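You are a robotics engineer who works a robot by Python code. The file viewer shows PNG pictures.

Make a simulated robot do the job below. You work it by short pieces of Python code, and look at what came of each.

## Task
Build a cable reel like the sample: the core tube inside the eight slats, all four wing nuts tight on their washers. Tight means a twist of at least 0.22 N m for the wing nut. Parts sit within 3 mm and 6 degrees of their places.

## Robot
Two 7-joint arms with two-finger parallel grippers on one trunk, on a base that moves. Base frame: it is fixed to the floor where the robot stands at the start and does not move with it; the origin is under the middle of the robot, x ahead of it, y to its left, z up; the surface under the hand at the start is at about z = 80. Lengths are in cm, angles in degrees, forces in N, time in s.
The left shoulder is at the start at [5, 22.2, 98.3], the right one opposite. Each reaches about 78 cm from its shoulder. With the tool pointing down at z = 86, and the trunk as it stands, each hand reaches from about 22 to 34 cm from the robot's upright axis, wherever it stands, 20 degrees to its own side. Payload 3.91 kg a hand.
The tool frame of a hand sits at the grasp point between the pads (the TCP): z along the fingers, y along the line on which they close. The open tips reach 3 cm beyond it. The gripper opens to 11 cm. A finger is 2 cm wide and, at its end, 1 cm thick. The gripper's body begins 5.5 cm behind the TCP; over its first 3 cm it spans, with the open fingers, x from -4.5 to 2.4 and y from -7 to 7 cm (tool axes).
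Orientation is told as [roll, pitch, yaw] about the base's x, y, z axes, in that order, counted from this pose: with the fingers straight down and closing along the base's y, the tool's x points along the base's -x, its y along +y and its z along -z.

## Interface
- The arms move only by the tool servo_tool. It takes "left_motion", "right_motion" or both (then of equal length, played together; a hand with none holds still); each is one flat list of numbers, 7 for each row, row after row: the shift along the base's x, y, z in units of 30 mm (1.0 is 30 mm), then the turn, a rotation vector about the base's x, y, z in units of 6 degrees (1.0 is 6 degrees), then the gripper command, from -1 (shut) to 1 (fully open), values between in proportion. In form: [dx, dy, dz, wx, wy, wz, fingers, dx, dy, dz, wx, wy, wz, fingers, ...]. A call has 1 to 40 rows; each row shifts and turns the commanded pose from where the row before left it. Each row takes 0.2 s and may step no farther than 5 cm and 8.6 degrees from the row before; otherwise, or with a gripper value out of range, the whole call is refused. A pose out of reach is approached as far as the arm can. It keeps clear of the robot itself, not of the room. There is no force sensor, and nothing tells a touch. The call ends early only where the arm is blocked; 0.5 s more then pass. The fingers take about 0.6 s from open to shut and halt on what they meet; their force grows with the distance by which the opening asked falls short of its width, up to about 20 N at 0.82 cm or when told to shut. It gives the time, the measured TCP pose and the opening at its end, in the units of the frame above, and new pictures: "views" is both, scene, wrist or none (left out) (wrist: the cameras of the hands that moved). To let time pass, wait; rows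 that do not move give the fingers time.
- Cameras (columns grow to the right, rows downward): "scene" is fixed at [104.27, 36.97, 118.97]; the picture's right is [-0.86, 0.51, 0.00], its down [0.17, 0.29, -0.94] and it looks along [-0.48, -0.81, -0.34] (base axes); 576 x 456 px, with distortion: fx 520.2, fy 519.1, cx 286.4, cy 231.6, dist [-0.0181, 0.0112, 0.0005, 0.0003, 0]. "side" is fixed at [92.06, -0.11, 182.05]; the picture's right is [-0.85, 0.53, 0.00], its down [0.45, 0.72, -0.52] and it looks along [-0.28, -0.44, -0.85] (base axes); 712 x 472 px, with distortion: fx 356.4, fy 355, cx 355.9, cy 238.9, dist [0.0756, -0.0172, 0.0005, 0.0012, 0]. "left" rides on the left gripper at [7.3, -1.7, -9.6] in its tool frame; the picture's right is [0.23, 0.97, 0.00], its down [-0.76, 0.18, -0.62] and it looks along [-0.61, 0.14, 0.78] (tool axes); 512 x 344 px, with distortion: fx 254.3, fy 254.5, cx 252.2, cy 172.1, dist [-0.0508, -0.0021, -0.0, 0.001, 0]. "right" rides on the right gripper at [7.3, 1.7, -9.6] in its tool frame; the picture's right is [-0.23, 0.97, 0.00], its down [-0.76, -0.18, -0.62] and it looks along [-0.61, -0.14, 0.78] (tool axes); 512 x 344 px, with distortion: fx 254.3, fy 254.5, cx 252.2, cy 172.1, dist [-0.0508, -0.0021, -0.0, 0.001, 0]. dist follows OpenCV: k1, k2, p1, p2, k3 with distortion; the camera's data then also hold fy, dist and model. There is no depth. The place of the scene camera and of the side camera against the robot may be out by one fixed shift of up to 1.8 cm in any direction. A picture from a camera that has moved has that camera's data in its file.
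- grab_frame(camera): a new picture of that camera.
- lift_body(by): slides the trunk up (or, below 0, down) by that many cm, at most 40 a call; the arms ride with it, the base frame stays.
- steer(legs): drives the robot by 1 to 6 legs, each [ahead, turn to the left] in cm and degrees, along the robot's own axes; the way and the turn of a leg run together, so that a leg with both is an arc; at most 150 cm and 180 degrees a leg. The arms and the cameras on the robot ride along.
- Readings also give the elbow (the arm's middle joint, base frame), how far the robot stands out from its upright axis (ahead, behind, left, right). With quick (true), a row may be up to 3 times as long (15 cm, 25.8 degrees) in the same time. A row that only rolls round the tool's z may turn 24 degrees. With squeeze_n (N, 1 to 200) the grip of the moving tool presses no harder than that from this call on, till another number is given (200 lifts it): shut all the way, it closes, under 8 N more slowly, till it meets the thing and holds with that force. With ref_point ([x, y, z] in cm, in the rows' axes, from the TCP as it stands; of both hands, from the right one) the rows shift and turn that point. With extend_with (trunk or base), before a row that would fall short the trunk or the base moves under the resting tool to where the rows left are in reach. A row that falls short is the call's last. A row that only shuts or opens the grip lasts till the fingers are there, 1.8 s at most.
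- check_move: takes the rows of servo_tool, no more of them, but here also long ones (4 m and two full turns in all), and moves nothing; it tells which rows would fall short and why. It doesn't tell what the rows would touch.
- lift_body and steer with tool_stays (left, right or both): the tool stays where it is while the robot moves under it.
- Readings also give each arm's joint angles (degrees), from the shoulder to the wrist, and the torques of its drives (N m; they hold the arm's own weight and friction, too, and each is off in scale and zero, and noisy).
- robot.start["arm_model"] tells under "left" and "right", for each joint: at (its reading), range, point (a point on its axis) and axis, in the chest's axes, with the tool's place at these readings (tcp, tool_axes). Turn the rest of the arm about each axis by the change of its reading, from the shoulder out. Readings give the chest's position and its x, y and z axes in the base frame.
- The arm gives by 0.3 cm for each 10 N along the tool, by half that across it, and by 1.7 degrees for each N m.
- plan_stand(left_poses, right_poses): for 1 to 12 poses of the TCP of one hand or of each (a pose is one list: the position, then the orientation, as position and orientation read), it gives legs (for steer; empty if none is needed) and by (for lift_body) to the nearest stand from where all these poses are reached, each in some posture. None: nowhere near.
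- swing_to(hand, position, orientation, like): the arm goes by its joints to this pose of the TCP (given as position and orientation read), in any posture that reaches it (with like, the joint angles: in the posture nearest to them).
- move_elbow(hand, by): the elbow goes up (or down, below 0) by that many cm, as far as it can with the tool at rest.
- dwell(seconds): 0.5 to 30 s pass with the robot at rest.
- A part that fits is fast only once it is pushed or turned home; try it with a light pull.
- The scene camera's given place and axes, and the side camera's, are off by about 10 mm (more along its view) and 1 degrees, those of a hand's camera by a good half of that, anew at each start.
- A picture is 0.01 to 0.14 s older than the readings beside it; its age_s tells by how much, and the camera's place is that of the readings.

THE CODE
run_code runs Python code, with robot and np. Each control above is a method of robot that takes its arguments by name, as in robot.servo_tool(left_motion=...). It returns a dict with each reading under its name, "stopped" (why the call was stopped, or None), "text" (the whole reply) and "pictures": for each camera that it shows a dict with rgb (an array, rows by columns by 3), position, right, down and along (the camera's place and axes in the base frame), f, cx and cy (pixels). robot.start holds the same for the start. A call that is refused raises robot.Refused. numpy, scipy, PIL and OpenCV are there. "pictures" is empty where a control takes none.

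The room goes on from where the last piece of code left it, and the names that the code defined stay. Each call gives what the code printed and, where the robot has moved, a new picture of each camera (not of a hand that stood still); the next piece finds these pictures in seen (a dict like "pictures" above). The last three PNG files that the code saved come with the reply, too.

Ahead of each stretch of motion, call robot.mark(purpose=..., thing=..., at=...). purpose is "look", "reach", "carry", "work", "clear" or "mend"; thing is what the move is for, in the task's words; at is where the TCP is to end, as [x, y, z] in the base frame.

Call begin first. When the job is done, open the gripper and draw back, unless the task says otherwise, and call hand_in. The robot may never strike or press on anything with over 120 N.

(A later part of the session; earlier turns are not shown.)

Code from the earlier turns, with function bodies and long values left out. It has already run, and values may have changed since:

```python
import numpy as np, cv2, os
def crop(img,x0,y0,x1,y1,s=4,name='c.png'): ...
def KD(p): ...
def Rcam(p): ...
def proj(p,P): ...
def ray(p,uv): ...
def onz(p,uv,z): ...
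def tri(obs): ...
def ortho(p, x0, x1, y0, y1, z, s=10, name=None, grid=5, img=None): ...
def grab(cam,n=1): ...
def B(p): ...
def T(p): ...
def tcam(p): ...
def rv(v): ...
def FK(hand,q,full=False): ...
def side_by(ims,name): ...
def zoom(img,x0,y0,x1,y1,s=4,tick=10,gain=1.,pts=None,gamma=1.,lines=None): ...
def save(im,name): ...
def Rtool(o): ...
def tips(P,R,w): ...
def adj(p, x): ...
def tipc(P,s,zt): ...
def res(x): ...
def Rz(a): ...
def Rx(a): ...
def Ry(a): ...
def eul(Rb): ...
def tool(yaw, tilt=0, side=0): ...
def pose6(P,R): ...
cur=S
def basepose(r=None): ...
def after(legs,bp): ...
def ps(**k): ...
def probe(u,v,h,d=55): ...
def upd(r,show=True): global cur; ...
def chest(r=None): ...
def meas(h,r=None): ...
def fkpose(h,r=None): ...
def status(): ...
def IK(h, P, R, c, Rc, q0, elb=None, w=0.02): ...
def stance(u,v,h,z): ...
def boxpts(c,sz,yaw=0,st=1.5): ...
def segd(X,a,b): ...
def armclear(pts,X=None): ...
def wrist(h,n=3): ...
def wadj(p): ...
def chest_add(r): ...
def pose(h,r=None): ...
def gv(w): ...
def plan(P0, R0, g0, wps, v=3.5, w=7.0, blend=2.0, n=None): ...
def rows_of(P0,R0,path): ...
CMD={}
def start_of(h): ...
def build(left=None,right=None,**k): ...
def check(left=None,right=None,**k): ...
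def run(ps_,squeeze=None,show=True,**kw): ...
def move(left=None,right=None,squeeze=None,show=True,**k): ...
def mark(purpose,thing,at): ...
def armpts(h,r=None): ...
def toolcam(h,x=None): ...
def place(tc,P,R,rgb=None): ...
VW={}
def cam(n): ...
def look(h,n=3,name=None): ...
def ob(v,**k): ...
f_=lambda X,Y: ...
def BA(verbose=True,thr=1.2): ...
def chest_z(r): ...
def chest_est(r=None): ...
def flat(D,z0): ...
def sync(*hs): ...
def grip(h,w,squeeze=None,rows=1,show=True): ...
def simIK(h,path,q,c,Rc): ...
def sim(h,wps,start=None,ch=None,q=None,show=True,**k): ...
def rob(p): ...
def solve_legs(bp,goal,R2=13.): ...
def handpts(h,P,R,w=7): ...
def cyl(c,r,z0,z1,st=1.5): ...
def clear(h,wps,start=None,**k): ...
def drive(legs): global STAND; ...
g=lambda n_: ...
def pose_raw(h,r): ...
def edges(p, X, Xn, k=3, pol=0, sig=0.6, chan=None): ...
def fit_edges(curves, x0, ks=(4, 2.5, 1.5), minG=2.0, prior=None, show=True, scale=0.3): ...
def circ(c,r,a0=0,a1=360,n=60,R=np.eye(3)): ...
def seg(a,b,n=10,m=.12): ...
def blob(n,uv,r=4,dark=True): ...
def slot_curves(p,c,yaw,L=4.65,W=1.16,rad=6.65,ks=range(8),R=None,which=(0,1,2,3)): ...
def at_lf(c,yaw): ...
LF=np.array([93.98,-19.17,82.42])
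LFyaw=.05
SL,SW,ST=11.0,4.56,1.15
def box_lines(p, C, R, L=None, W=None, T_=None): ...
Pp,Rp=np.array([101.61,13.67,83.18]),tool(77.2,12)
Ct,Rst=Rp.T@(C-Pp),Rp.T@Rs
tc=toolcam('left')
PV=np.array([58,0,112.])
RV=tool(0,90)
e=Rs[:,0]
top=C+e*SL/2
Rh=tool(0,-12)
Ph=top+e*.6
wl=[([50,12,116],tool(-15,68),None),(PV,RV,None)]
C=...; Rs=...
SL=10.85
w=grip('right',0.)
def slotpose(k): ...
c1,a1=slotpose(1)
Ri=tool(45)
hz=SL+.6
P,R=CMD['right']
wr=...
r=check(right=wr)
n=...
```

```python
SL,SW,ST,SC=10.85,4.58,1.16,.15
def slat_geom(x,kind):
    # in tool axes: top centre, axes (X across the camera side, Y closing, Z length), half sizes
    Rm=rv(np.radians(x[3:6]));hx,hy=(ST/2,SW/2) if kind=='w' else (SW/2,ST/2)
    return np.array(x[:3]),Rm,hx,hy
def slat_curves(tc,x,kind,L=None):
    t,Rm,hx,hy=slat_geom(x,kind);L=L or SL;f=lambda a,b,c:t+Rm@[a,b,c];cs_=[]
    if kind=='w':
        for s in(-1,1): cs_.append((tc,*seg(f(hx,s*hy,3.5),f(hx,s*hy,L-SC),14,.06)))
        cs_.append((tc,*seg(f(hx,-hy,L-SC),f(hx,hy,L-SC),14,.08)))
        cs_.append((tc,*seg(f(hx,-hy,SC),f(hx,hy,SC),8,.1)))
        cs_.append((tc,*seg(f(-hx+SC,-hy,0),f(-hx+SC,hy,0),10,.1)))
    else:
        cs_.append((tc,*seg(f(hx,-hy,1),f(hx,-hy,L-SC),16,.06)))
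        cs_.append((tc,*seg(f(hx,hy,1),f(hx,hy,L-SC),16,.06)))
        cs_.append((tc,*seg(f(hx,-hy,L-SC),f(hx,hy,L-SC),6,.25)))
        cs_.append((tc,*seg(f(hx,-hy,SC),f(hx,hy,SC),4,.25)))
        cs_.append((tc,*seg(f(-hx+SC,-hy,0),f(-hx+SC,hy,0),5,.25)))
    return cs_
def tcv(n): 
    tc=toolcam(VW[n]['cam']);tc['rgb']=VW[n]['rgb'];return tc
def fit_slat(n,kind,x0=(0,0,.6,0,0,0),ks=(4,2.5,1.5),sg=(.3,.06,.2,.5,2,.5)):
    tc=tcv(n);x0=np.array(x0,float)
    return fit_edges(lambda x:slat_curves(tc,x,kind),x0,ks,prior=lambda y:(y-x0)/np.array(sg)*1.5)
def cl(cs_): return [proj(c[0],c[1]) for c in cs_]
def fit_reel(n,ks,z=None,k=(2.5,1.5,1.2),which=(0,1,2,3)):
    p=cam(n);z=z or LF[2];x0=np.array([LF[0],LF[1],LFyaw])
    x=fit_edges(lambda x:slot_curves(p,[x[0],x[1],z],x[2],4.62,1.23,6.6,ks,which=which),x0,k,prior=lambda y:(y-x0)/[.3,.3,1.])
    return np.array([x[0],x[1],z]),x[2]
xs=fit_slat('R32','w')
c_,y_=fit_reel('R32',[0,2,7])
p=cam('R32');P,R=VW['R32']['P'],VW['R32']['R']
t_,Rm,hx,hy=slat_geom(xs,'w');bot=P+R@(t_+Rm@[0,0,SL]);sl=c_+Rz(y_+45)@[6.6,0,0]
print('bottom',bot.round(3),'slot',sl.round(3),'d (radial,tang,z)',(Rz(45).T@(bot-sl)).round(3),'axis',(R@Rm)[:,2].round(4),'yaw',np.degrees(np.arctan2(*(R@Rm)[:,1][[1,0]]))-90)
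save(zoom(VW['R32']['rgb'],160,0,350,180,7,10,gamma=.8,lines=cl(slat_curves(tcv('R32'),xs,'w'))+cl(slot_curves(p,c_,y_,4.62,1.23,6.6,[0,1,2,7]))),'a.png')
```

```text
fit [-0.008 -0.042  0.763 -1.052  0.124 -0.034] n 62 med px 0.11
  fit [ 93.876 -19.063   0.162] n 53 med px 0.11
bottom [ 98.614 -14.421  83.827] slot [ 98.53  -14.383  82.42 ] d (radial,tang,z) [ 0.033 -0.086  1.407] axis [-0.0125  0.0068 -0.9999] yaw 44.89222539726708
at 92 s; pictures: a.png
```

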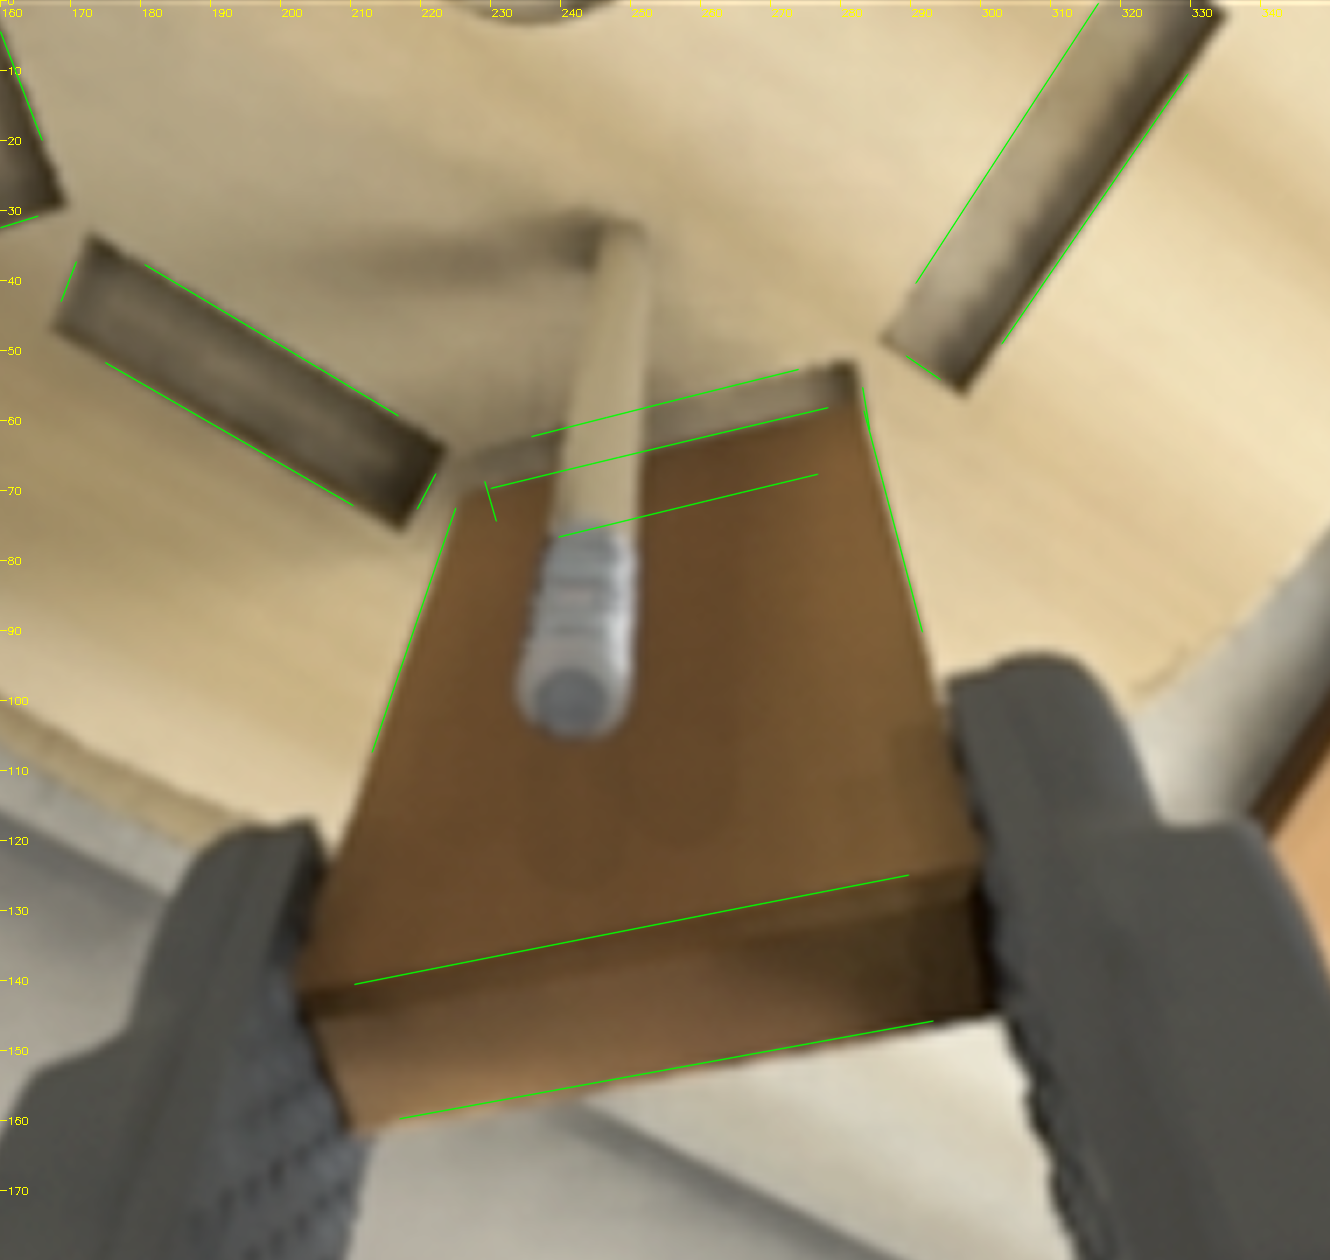

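```python
sync('right');P,R=CMD['right'];d=sl-bot
tq0=np.array(cur['right_joint torques'])
mark('work','slat 1',P+[d[0],d[1],d[2]-.45])
move(right=[(P+[d[0],d[1],-.7],R,None),(P+[d[0],d[1],d[2]-.45],R,None,.6)],v=.7,blend=1)
def force(h,tq0=None,r=None):
    r=r or cur;q=r[h+'_joint angles'];p,_,pt,ax=FK(h,q,True);J=np.cross(ax,p-pt).T/100
    dt=np.array(r[h+'_joint torques'])-tq0;F=-np.linalg.lstsq(J.T,dt,rcond=None)[0];return (chest_est()[1]@F).round(1),dt.round(2)
print(force('right',tq0),meas('right')[0].round(2))
n=look('right',4);print(n)
xs=fit_slat(n,'w',xs,ks=(2.5,1.5));c_,y_=fit_reel(n,[0,2,7])
P,R=VW[n]['P'],VW[n]['R'];t_,Rm,hx,hy=slat_geom(xs,'w');print('bottom',(P+R@(t_+Rm@[0,0,SL])).round(2))
save(zoom(VW[n]['rgb'],200,30,310,110,12,10,gamma=.8),'a.png')
```

```text
r at [ 98.61 -14.53  93.62] err [-0.02 -0.1   0.04] [-0.1 -0.1 -0. ] w 4.51 q [-58.0, 108.7, 24.0, 57.9, 118.7, -66.9, -10.1] el [ 75.7 -28.  122.9]
  t 93.6 rows 5 chest z 119.03
(array([-1.6, -0.5,  2.9]), array([-1.  , -0.33,  0.04, -0.26,  0.14,  0.07, -0.05])) [ 98.61 -14.52  93.63]
R33
  fit [ 0.037 -0.043  0.691 -0.971 -0.545 -0.03 ] n 61 med px 0.1
  fit [ 93.905 -19.113   0.123] n 56 med px 0.15
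bottom [ 98.59 -14.45  82.08]
at 94 s; pictures: scene, right, side, a.png
```

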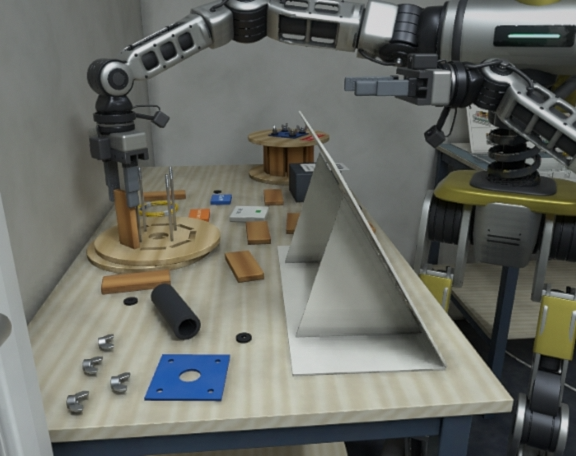

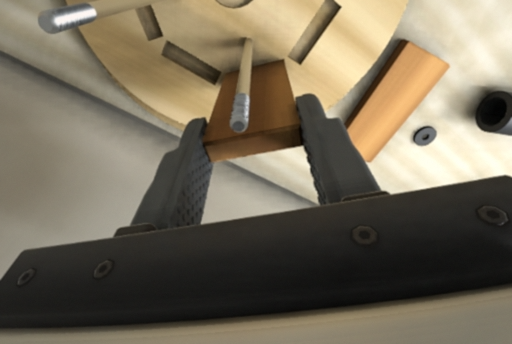

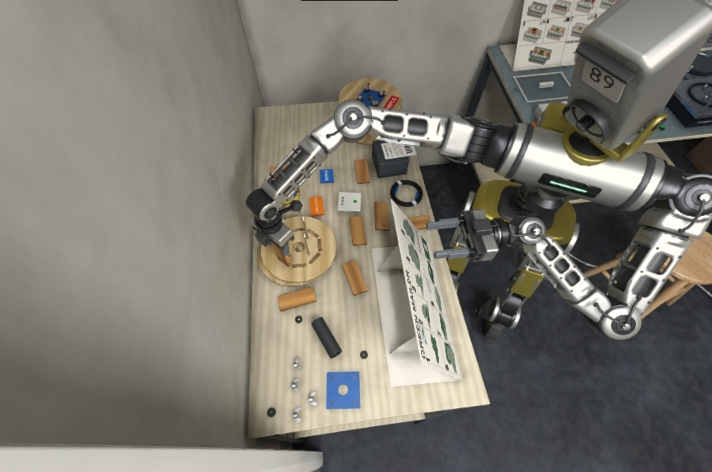

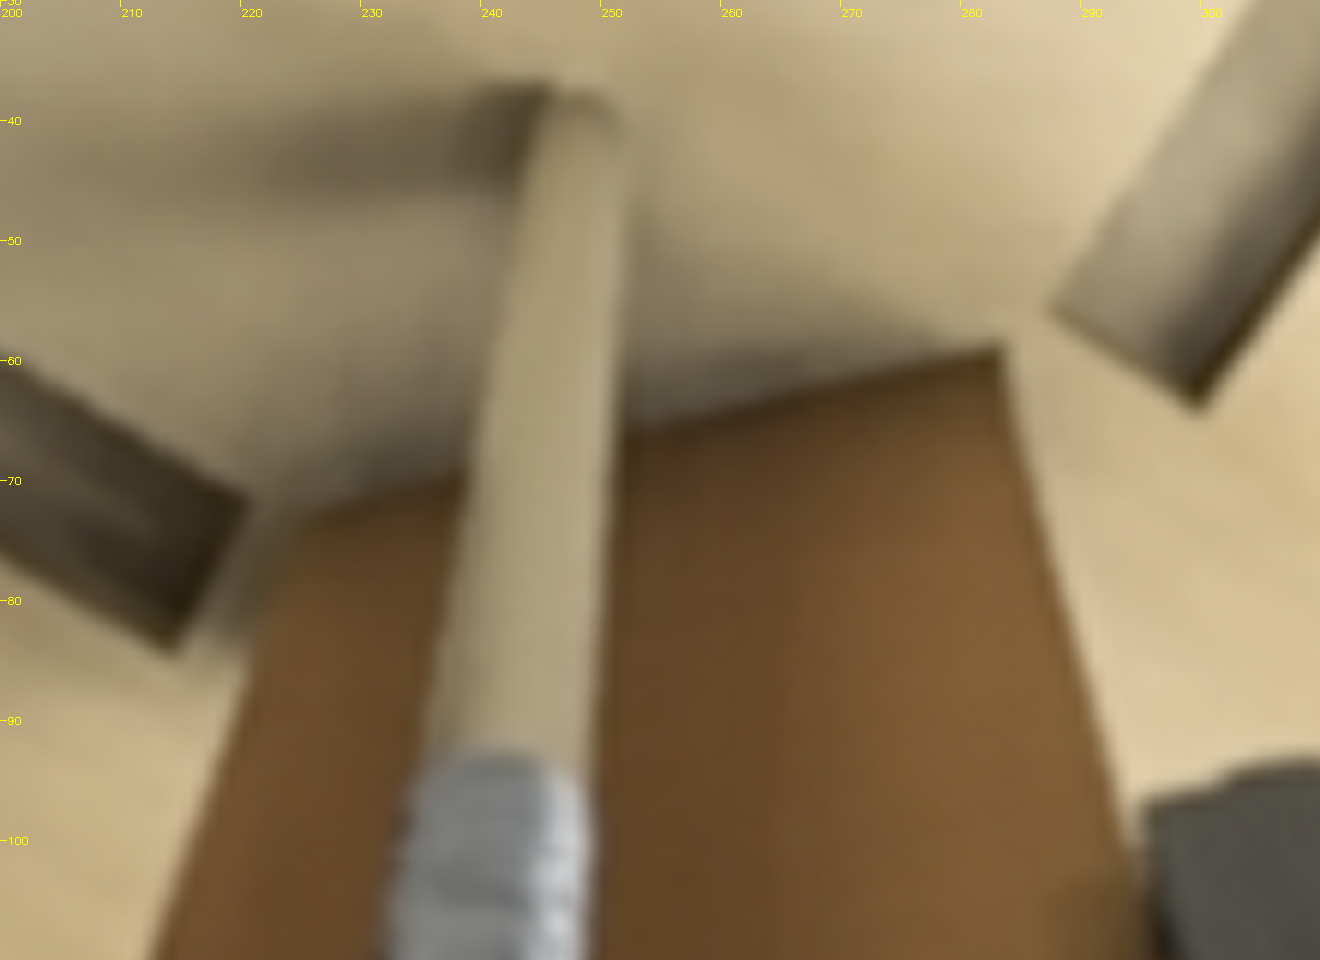

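```python
P,R=CMD['right']
move(right=[(P+[0,0,-.55],R,None)],v=.4,blend=1)
print(force('right',tq0),meas('right')[0].round(2))
n=look('right',4);print(n)
xs=fit_slat(n,'w',xs,ks=(2.5,1.5));c_,y_=fit_reel(n,[0,2,7])
p=cam(n);x=fit_edges(lambda x:slot_curves(p,x[:3],x[3],4.62,1.23,6.6,[0,2,7]),[*c_,y_],(1.5,1.2))
save(zoom(VW[n]['rgb'],160,0,350,180,7,10,gamma=.8),'a.png')
```

```text
r at [ 98.61 -14.49  93.37] err [-0.01 -0.06  0.34] [-0.2  0.  -0. ] w 4.5 q [-59.1, 109.1, 24.2, 57.5, 119.3, -66.5, -10.3] el [ 75.6 -27.9 123. ]
  t 94.5 rows 3 chest z 119.08
(array([-2.8, -1.2,  7.9]), array([-2.26, -1.09, -0.73,  0.26,  0.19,  0.4 , -0.03])) [ 98.63 -14.46  93.44]
R34
  fit [ 0.072 -0.042  0.564 -0.66  -0.85   0.171] n 62 med px 0.17
  fit [ 93.924 -19.156   0.228] n 56 med px 0.13
  fit [ 93.962 -19.138  82.323   0.051] n 53 med px 0.06
at 94 s; pictures: scene, left, side, a.png
```

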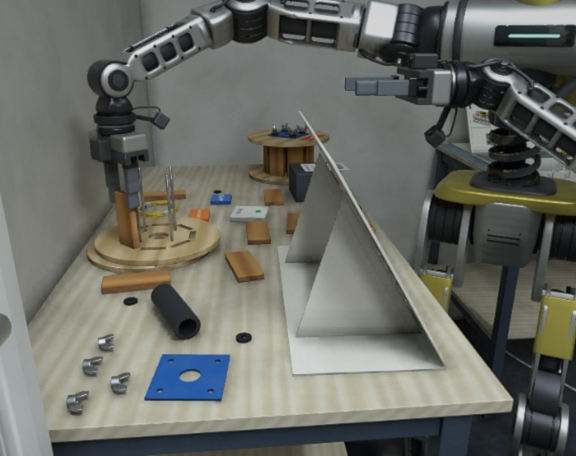

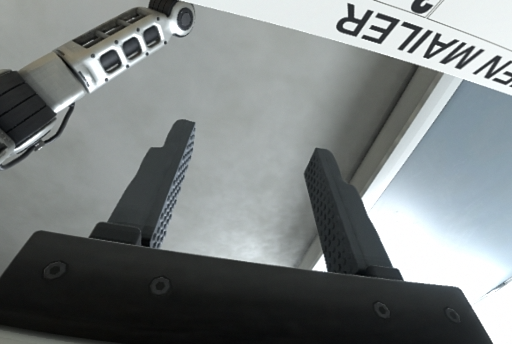

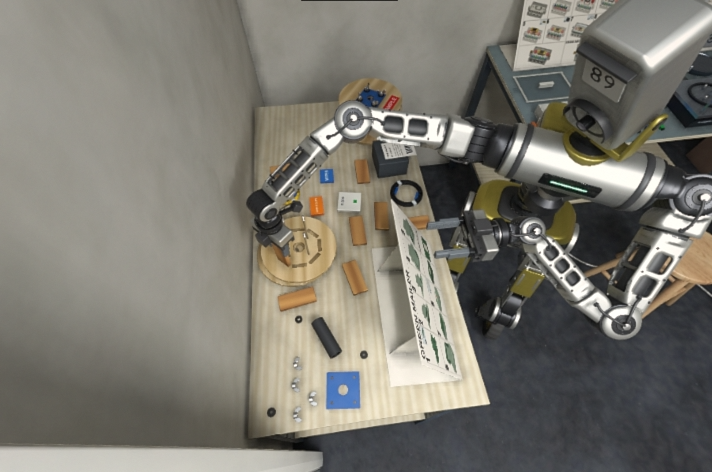

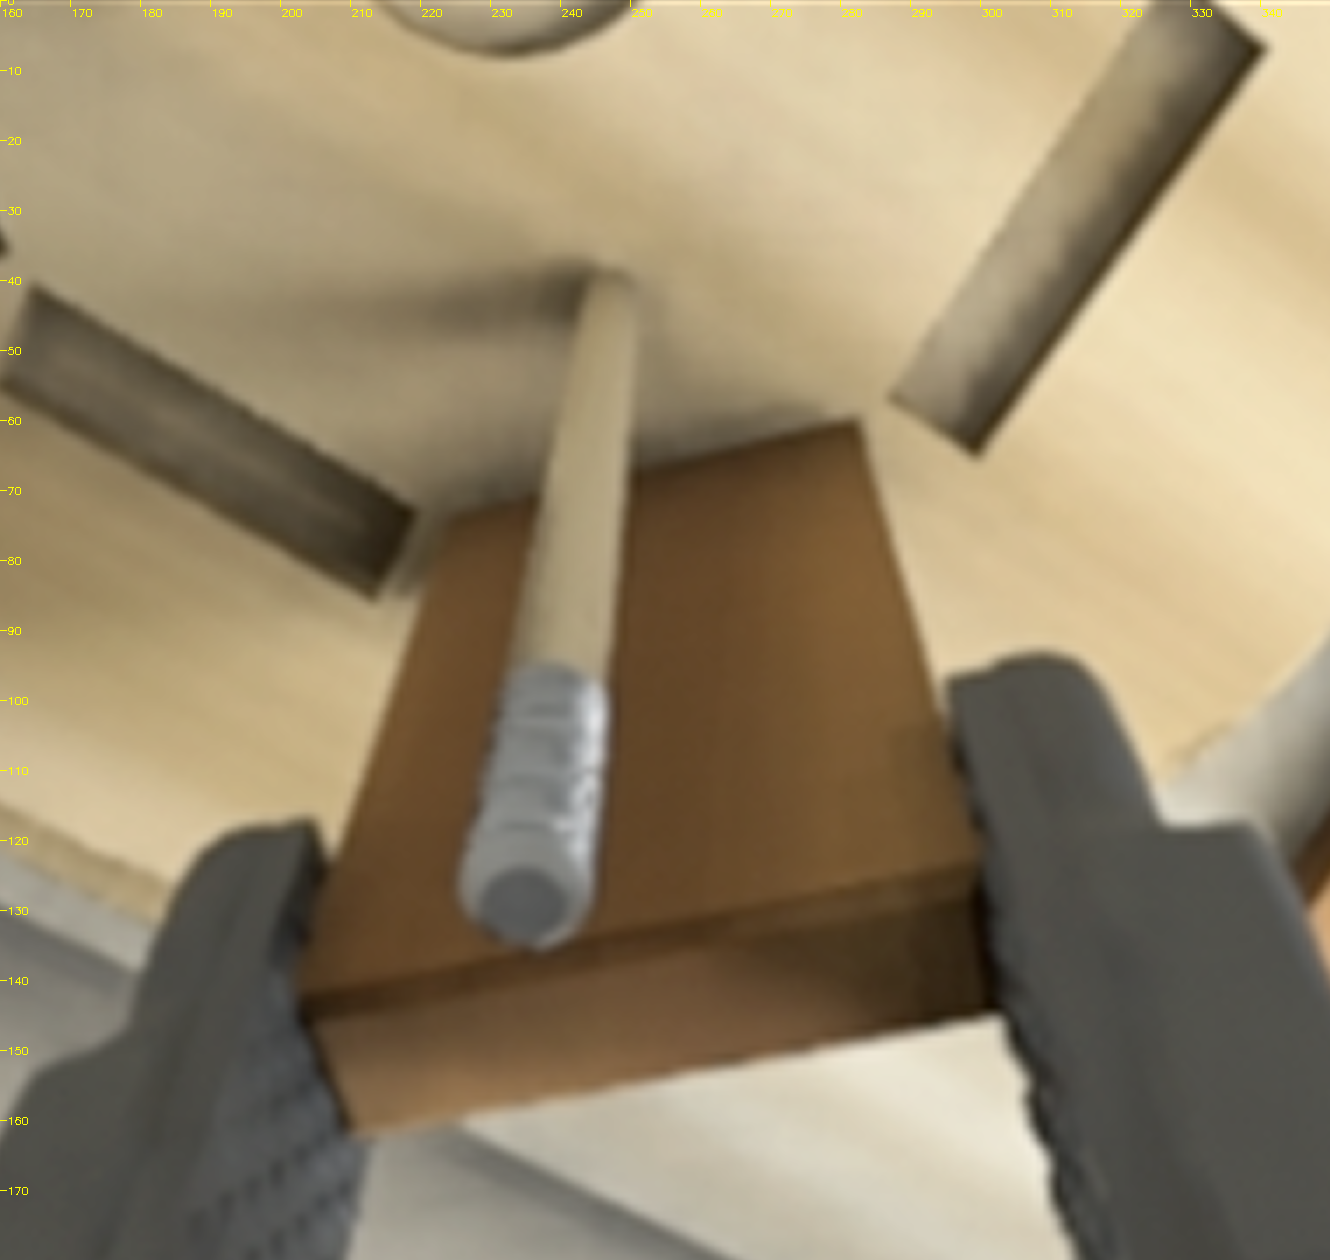

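```python
P,R=CMD['right']
move(right=[(P+[0,0,.34+.36],R,None)],v=.4,blend=1)
print(force('right',tq0),meas('right')[0].round(2))
n=look('right',4);print(n)
p=cam(n);x=fit_edges(lambda x:slot_curves(p,x[:3],x[3],4.62,1.23,6.6,[0,2,7]),[*c_,y_],(2.5,1.5,1.2))
side_by([zoom(VW[k]['rgb'],190,30,320,170,6,10,gamma=.8) for k in('R34',n)],'a.png')
```

```text
r at [ 98.54 -14.48  93.81] err [-0.09 -0.05  0.08] [-0.1  0.   0.1] w 4.5 q [-57.6, 108.7, 23.9, 58.1, 118.5, -67.2, -10.0] el [ 75.5 -28.2 123.1]
  t 95.3 rows 3 chest z 119.15
(array([-0.8,  1.1,  0.6]), array([-0.41, -0.89, -0.05, -0.46,  0.04, -0.01, -0.06])) [ 98.6  -14.41  93.84]
R35
  fit [ 93.899 -19.11   82.361   0.069] n 53 med px 0.08
at 95 s; pictures: scene, right, left, side, a.png
```

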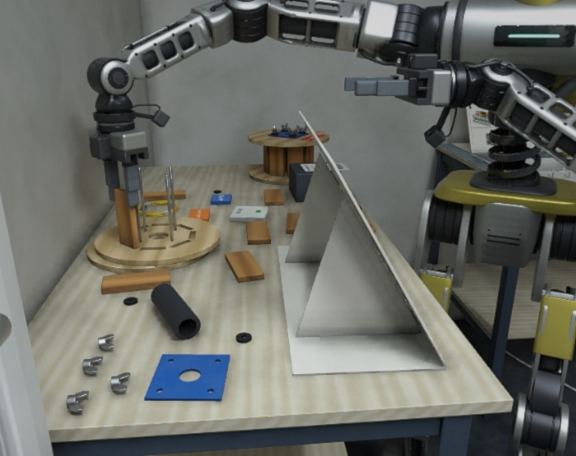

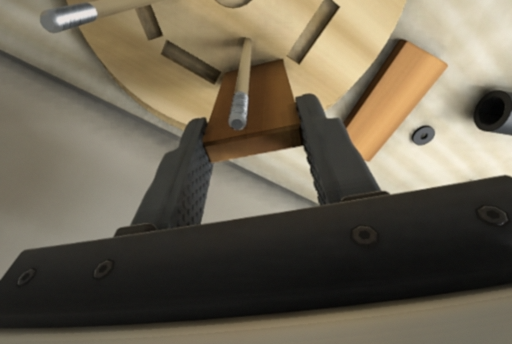

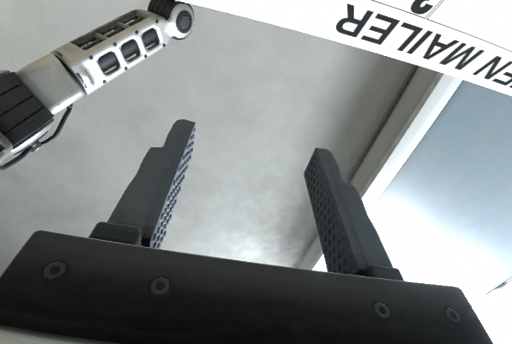

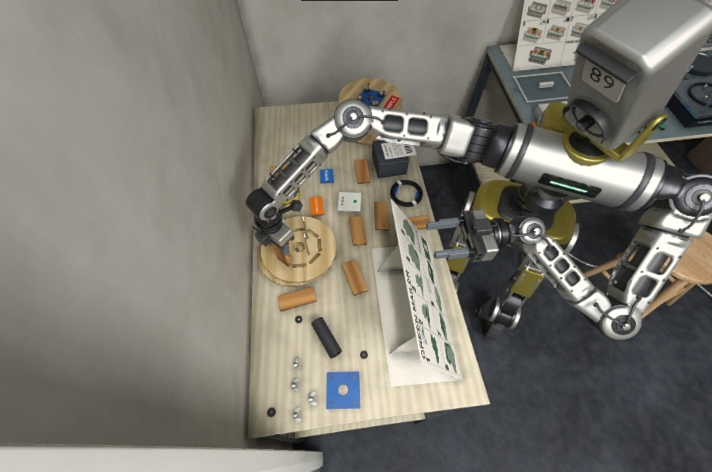

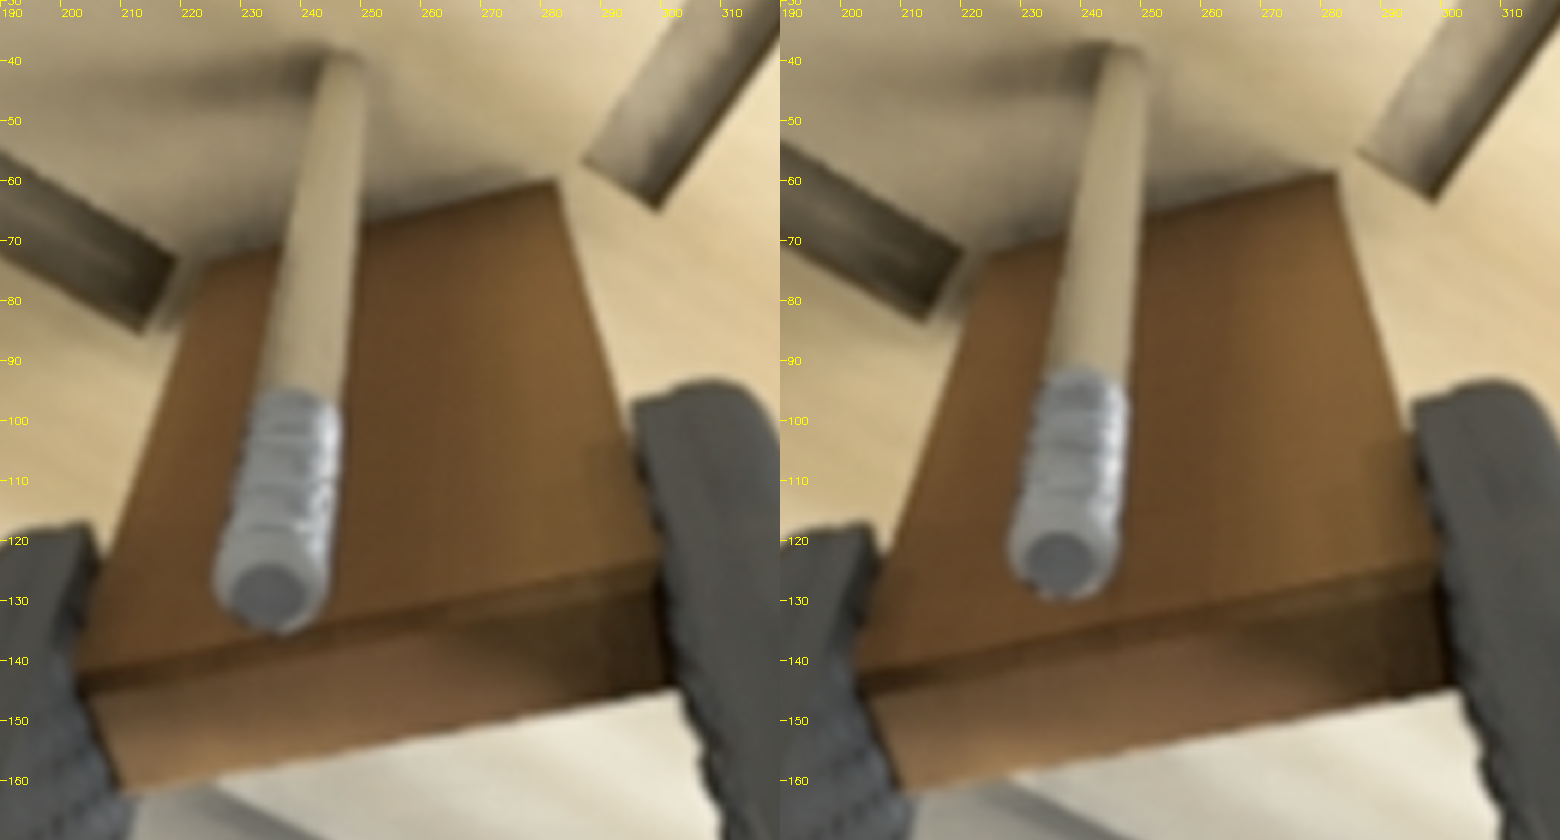

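```python
P,R=CMD['right']
move(right=[([P[0],P[1],93.4-.9],R,None)],v=.5,blend=1)
print(force('right',tq0),meas('right')[0].round(2))
n=look('right',4);print(n)
p=cam(n);x=fit_edges(lambda x:slot_curves(p,x[:3],x[3],4.62,1.23,6.6,[0,2,7]),[*c_,y_],(2.5,1.5,1.2))
side_by([zoom(VW[k]['rgb'],190,30,320,170,6,10,gamma=.8) for k in('R34',n)],'a.png')
```

```text
r at [ 98.69 -14.39  93.3 ] err [0.06 0.04 0.8 ] [ 0.   0.1 -0. ] w 4.5 q [-60.0, 109.3, 24.7, 56.9, 120.0, -66.3, -10.8] el [ 75.6 -27.7 123.1]
  t 96.3 rows 4 chest z 119.23
(array([-2.3,  0.6, 16.5]), array([-5.13, -4.42, -2.66,  1.64, -0.02,  0.52, -0.1 ])) [ 98.6  -14.28  93.32]
R36
  fit [ 93.995 -19.091  82.276  -0.049] n 53 med px 0.06
at 96 s; pictures: scene, right, left, side, a.png
```

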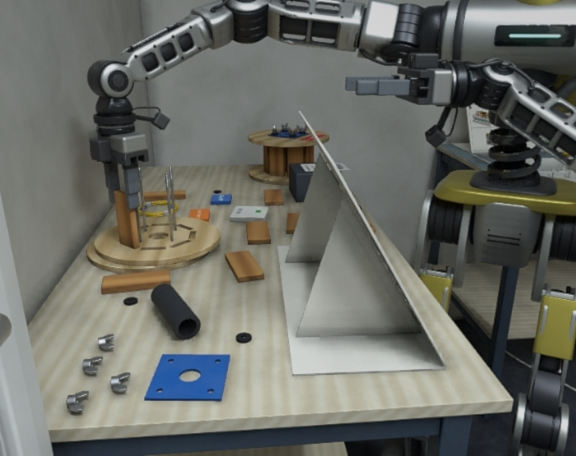

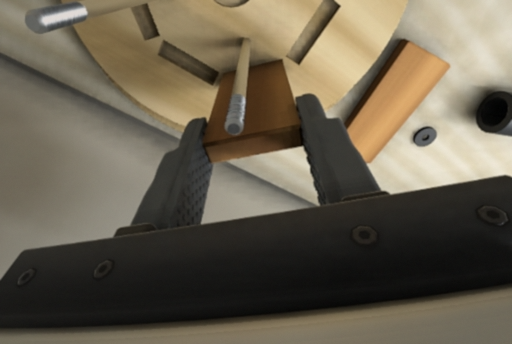

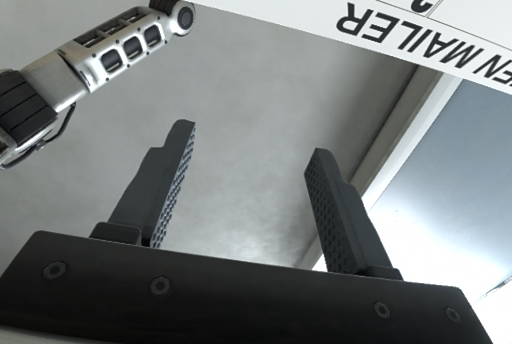

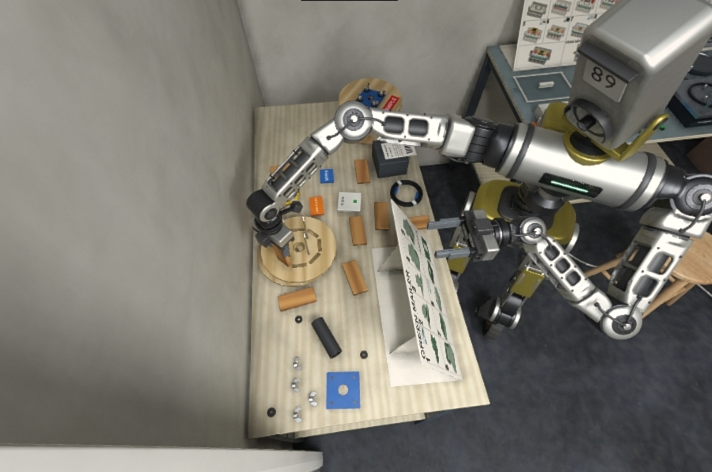

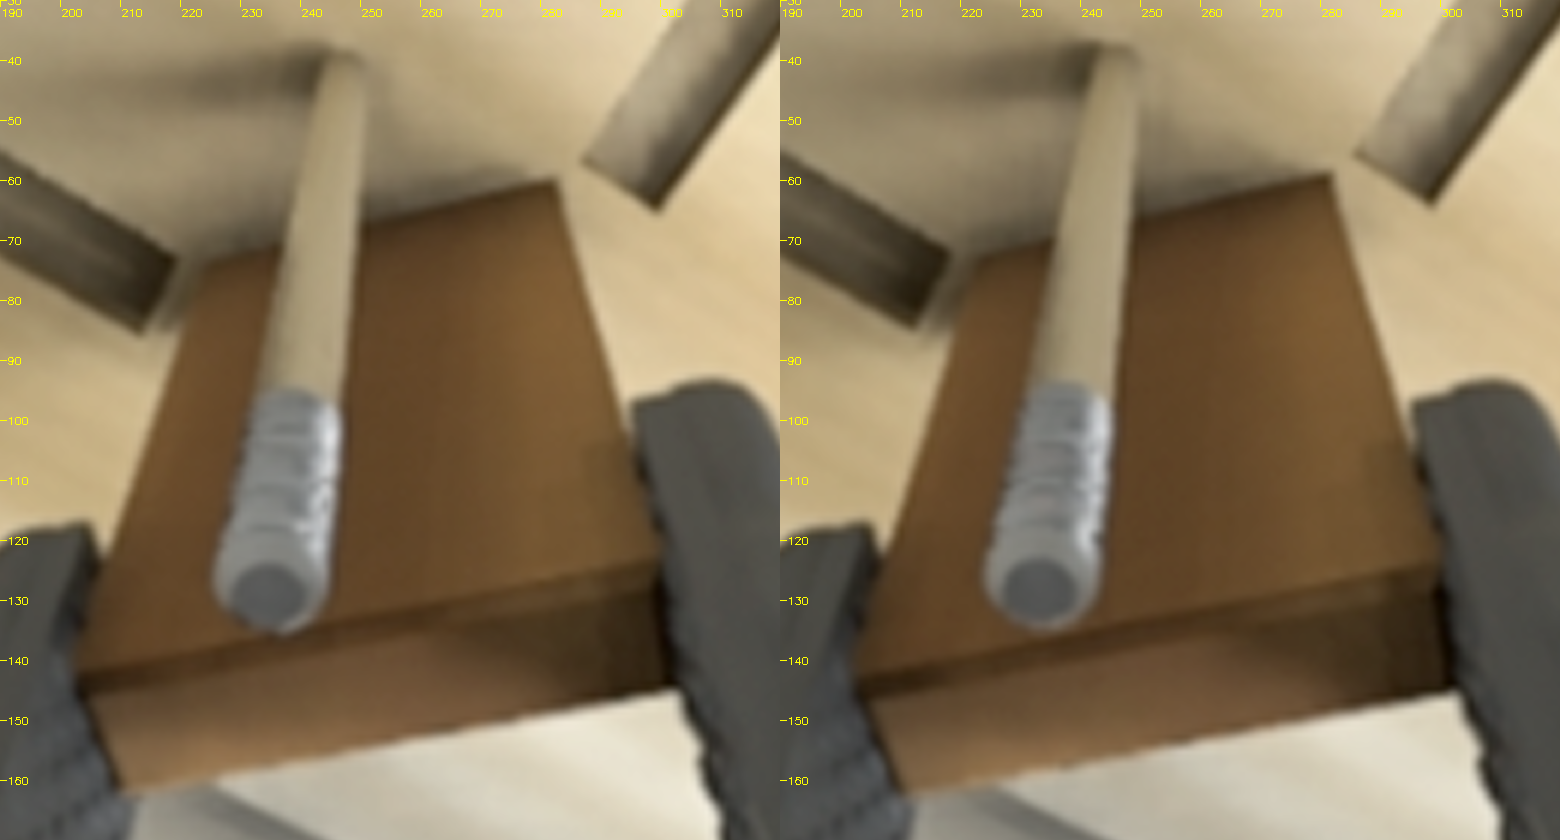

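```python
P,R=CMD['right']
move(right=[(P+[-.03,-.03,.78],R,None)],v=.6,blend=1)
grip('right',5.8)
n=look('right',3);print(n)
side_by([zoom(VW[k]['rgb'],190,30,320,170,6,10,gamma=.8) for k in('R34',n)],'a.png')
Z0=80.1;LF[2]=82.35
def lying_curves(p,x,T_=None):
    Rs=Rz(x[2]);C=np.array([x[0],x[1],Z0+(T_ or ST)]);f=lambda a,b:C+Rs@[a,b,0];a=SL/2-SC;b=SW/2
    return [(p,*seg(f(-a,s*b),f(a,s*b),14,.06)) for s in(-1,1)]+[(p,*seg(f(s*a,-b),f(s*a,b),7,.12)) for s in(-1,1)]
SLATS={'S1':(55.2,-24.5,0),'S2':(65.5,-28.7,84),'S3':(74.4,-24.05,90.8),'S4':(69.45,-49.3,90),'S5':(97.4,-53.4,5),'S6':(77.4,-7.1,103),'S7':(95.2,-1.9,10)}
use={'S1':['R0','R1','L2','R30'],'S2':['R1','L2','sd'],'S3':['R1','L2','L3'],'S4':['sd','R30','R1'],'S5':['sd','R24','R23'],'S6':['L3','sd','R30'],'S7':['L3','R32','sd']}
for k,x0 in SLATS.items():
    ps_=[cam(v) for v in use[k]];print(k,end='')
    SLATS[k]=fit_edges(lambda x:sum([lying_curves(p,x) for p in ps_],[]),x0,(3,2,1.5))
def tube_sil(p,A,Bp,r,n=12,m=.08):
    out=[];ax=(Bp-A)/np.linalg.norm(Bp-A);o=p['position']-A;o=o-ax*(o@ax);d=np.linalg.norm(o);o/=d;s=np.cross(ax,o)
    for sg in(-1,1):
        off=r*(o*r/d+sg*s*np.sqrt(1-(r/d)**2));out.append((p,*seg(A+off,Bp+off,n,m)))
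    return out
def frame_z(ax):
    ax=np.array(ax,float)/np.linalg.norm(ax);a=np.cross([0,0,1.] if abs(ax[2])<.9 else [0,1.,0],ax);a/=np.linalg.norm(a);return np.c_[a,np.cross(ax,a),ax]
def tube_lying(p,x,ends=(0,)):
    e=Rz(x[2])[:,0];C=np.array([x[0],x[1],Z0+x[3]]);A,Bp=C-e*x[4]/2,C+e*x[4]/2
    out=tube_sil(p,A,Bp,x[3])
    for E,sg in((A,-1),(Bp,1)):
        Fm=frame_z(e);facing=(p['position']-E)@e*sg>0
        out.append((p,*circ(E,x[3],20,160,10,Fm)))
    return out
ps_=[cam(v) for v in('L4','L11','L16','R32')]
TB=fit_edges(lambda x:sum([tube_lying(p,x) for p in ps_],[]),[87.5,10.2,114,1.75,11.0],(5,3,2,1.5))
save(np.hstack([zoom(VW[v]['rgb'],a,b,a+140,b+180,4,20,gamma=.7,lines=cl(tube_lying(cam(v),TB))) for v,a,b in(('L4',300,0),('L11',370,30))]),'b.png')
```

```text
r at [ 98.54 -14.62  93.36] err [-0.06 -0.16  0.08] [ 0.2  0.  -0.1] w 4.5 q [-58.3, 108.4, 24.1, 58.0, 118.9, -66.5, -10.3] el [ 75.2 -28.1 123. ]
  t 97.3 rows 3 chest z 119.12
  grip right 5.8 t 98.6 err [-0.03 -0.11  0.1 ]
R37
S1  fit [ 55.241 -24.469   1.767] n 152 med px 0.27
S2  fit [ 65.421 -29.005  83.432] n 121 med px 0.33
S3  fit [ 74.327 -23.934  90.959] n 109 med px 0.26
S4  fit [ 69.397 -49.763  88.722] n 116 med px 0.29
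S5  fit [ 97.478 -53.577   5.396] n 68 med px 0.61
S6  fit [ 77.461  -7.187 102.96 ] n 110 med px 0.4
S7  fit [95.112 -2.353  9.583] n 103 med px 0.2
  fit [ 87.563  10.62  114.787   1.87   10.987] n 140 med px 0.21
at 99 s; pictures: scene, right, left, side, a.png, b.png
```

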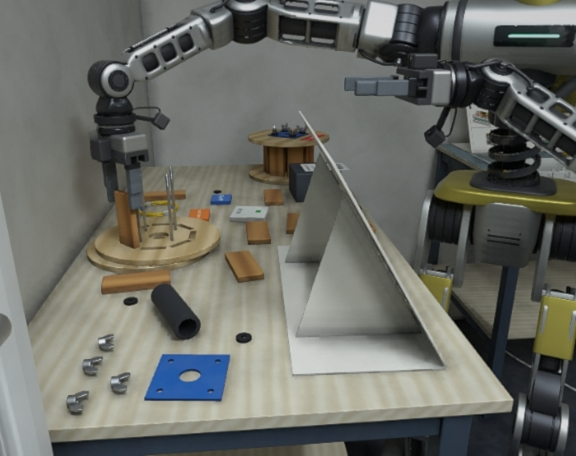

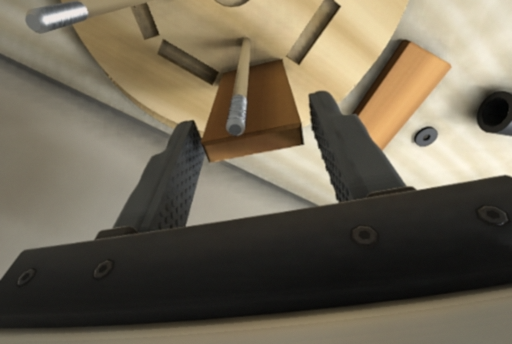

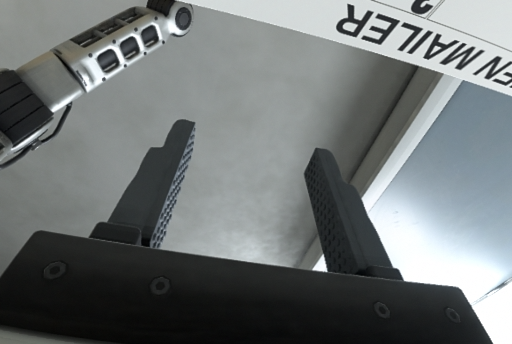

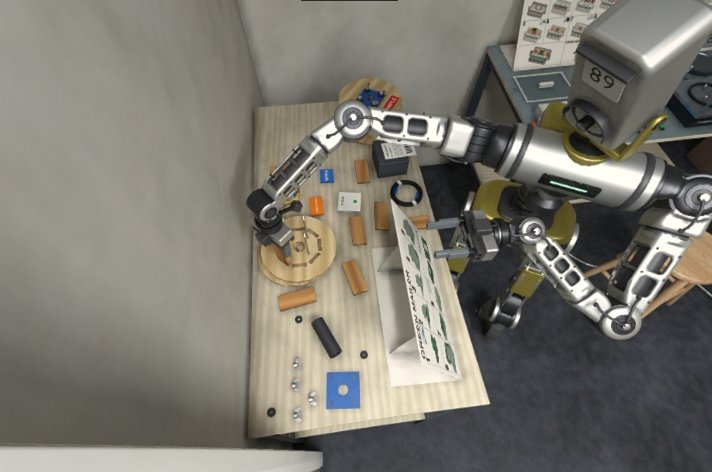

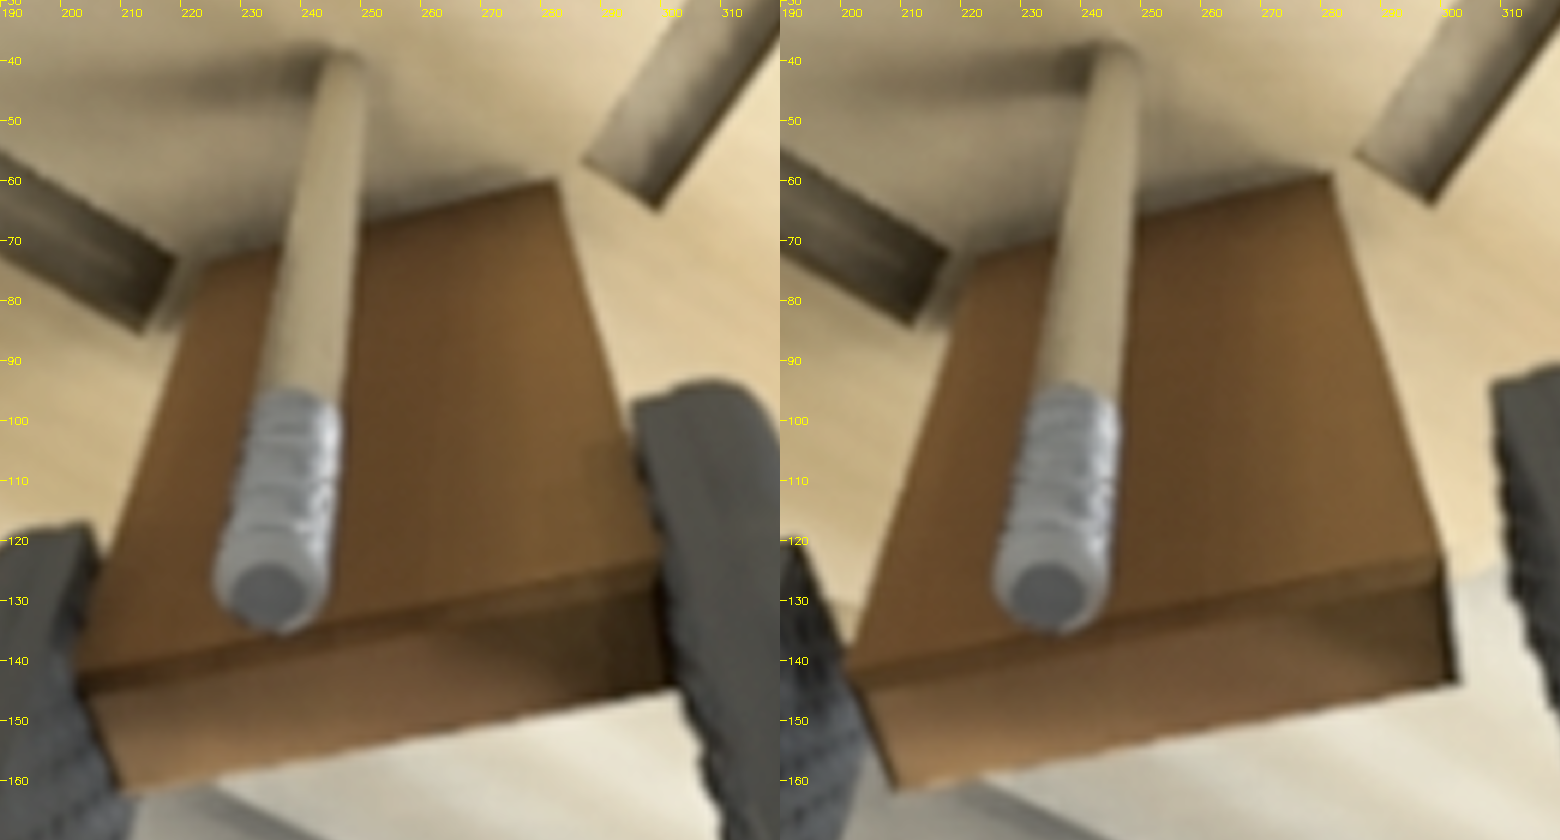

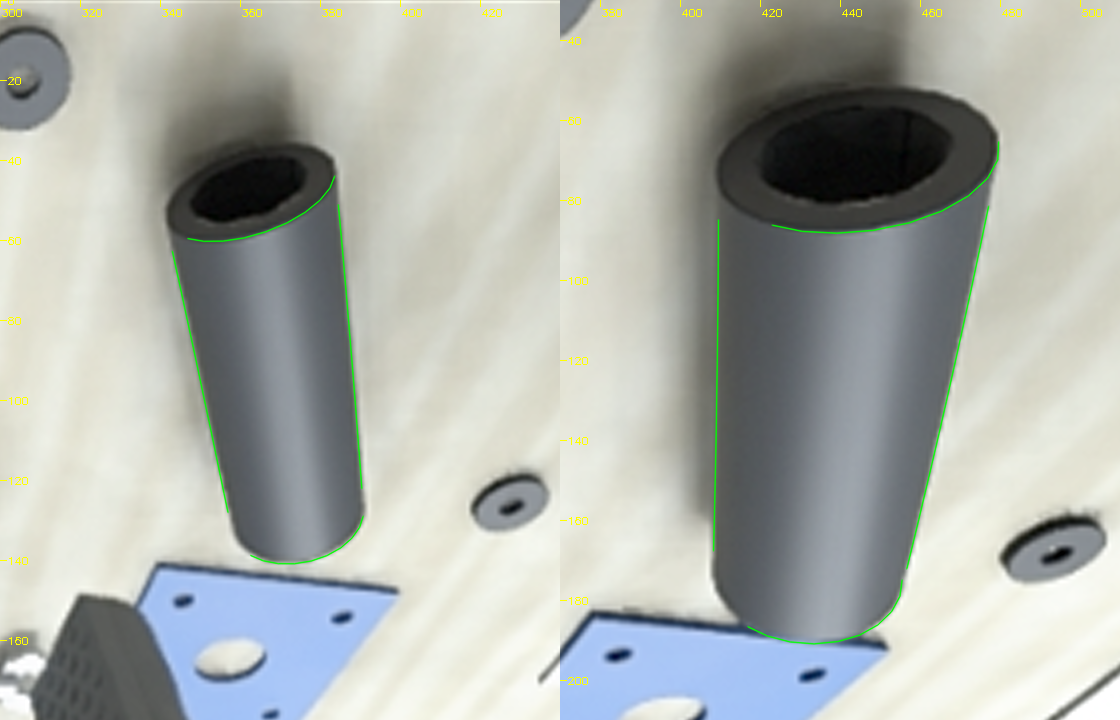

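```python
PV=np.array([59,0,114.]);RV1=tool(0,90);RV0=Rx(90)@RV1
print(RV0.round(2))
def pick_pose(x,L,flip=False,tilt=10,ztip=.3,ga=1.7):
    yaw=x[2]+(180 if flip else 0);e=Rz(yaw)[:,0];R=tool(yaw,tilt)
    tipc_=np.array([x[0],x[1],Z0])-e*(L/2-ga)+[0,0,ztip+.94*np.sin(np.radians(abs(tilt)))]
    return tipc_-R[:,2]*2.8,R
sync()
Pt,Rt=pick_pose(TB,11,tilt=8,ztip=.5);print(Pt)
P,R=CMD['right']
wr=[(P+[0,0,6.5],R,None,.8),([93,0,98],tool(95,5),6),(Pt+[0,0,6],Rt,6)]
wl=[(PV-[4.5,0,0],RV0,6.2)]
sim('right',wr);clear('right',wr);sim('left',wl);clear('left',wl);r=check(left=wl,right=wr)
if 'every row' in r['text']:
    mark('reach','core tube',Pt)
    move(left=wl,right=wr)
    n=look('right');p=cam(n);print(n)
    TB2=fit_edges(lambda x:tube_lying(p,[x[0],x[1],x[2],1.87,11]),TB[:3],(5,3,2,1.5))
    save(zoom(p['rgb'],130,0,380,220,4,20,gamma=.7,lines=cl(tube_lying(p,[*TB2,1.87,11]))),'a.png')
```

```text
[[-0.  0.  1.]
 [ 1.  0.  0.]
 [-0.  1. -0.]]
[89.31951122  6.81655259 83.50357331]
right 15 rows; end q [-66. 143.   5.  66. 164. -43. -76.] maxerr 1.19 min [-66. 107.   5.  58. 113. -75. -76.] max [-45. 143.  34.  67. 164. -43.  -9.] el [ 73. -12. 127.] sign 11.7
right {'sign': 17.3, 'dbox': 37.7, 'sample': 48.5, 'wall': 5.0, 'zmin': 86.4}
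left 15 rows; end q [  87.    4. -100.  131.  -12.  -67.    6.] maxerr 0.02 min [  48.    1. -100.  122.  -12.  -67.    6.] max [ 87.   5. -79. 131. -11. -55.  53.] el [ 23.  26. 117.] sign 17.0
left {'sign': 7.5, 'dbox': 44.1, 'sample': 59.6, 'wall': 48.7, 'zmin': 101.4}
15 rows: right hand would fall short: row 14, 15 (row 14: joint 1, 5 at its end (1 is at the shoulder); short by 1.0 cm and 1.0 degrees; another posture of the arm reaches the last pose; with extend_with the robot looks for a place from which the rows are in reach)
at 99 s; pictures: scene, side
```

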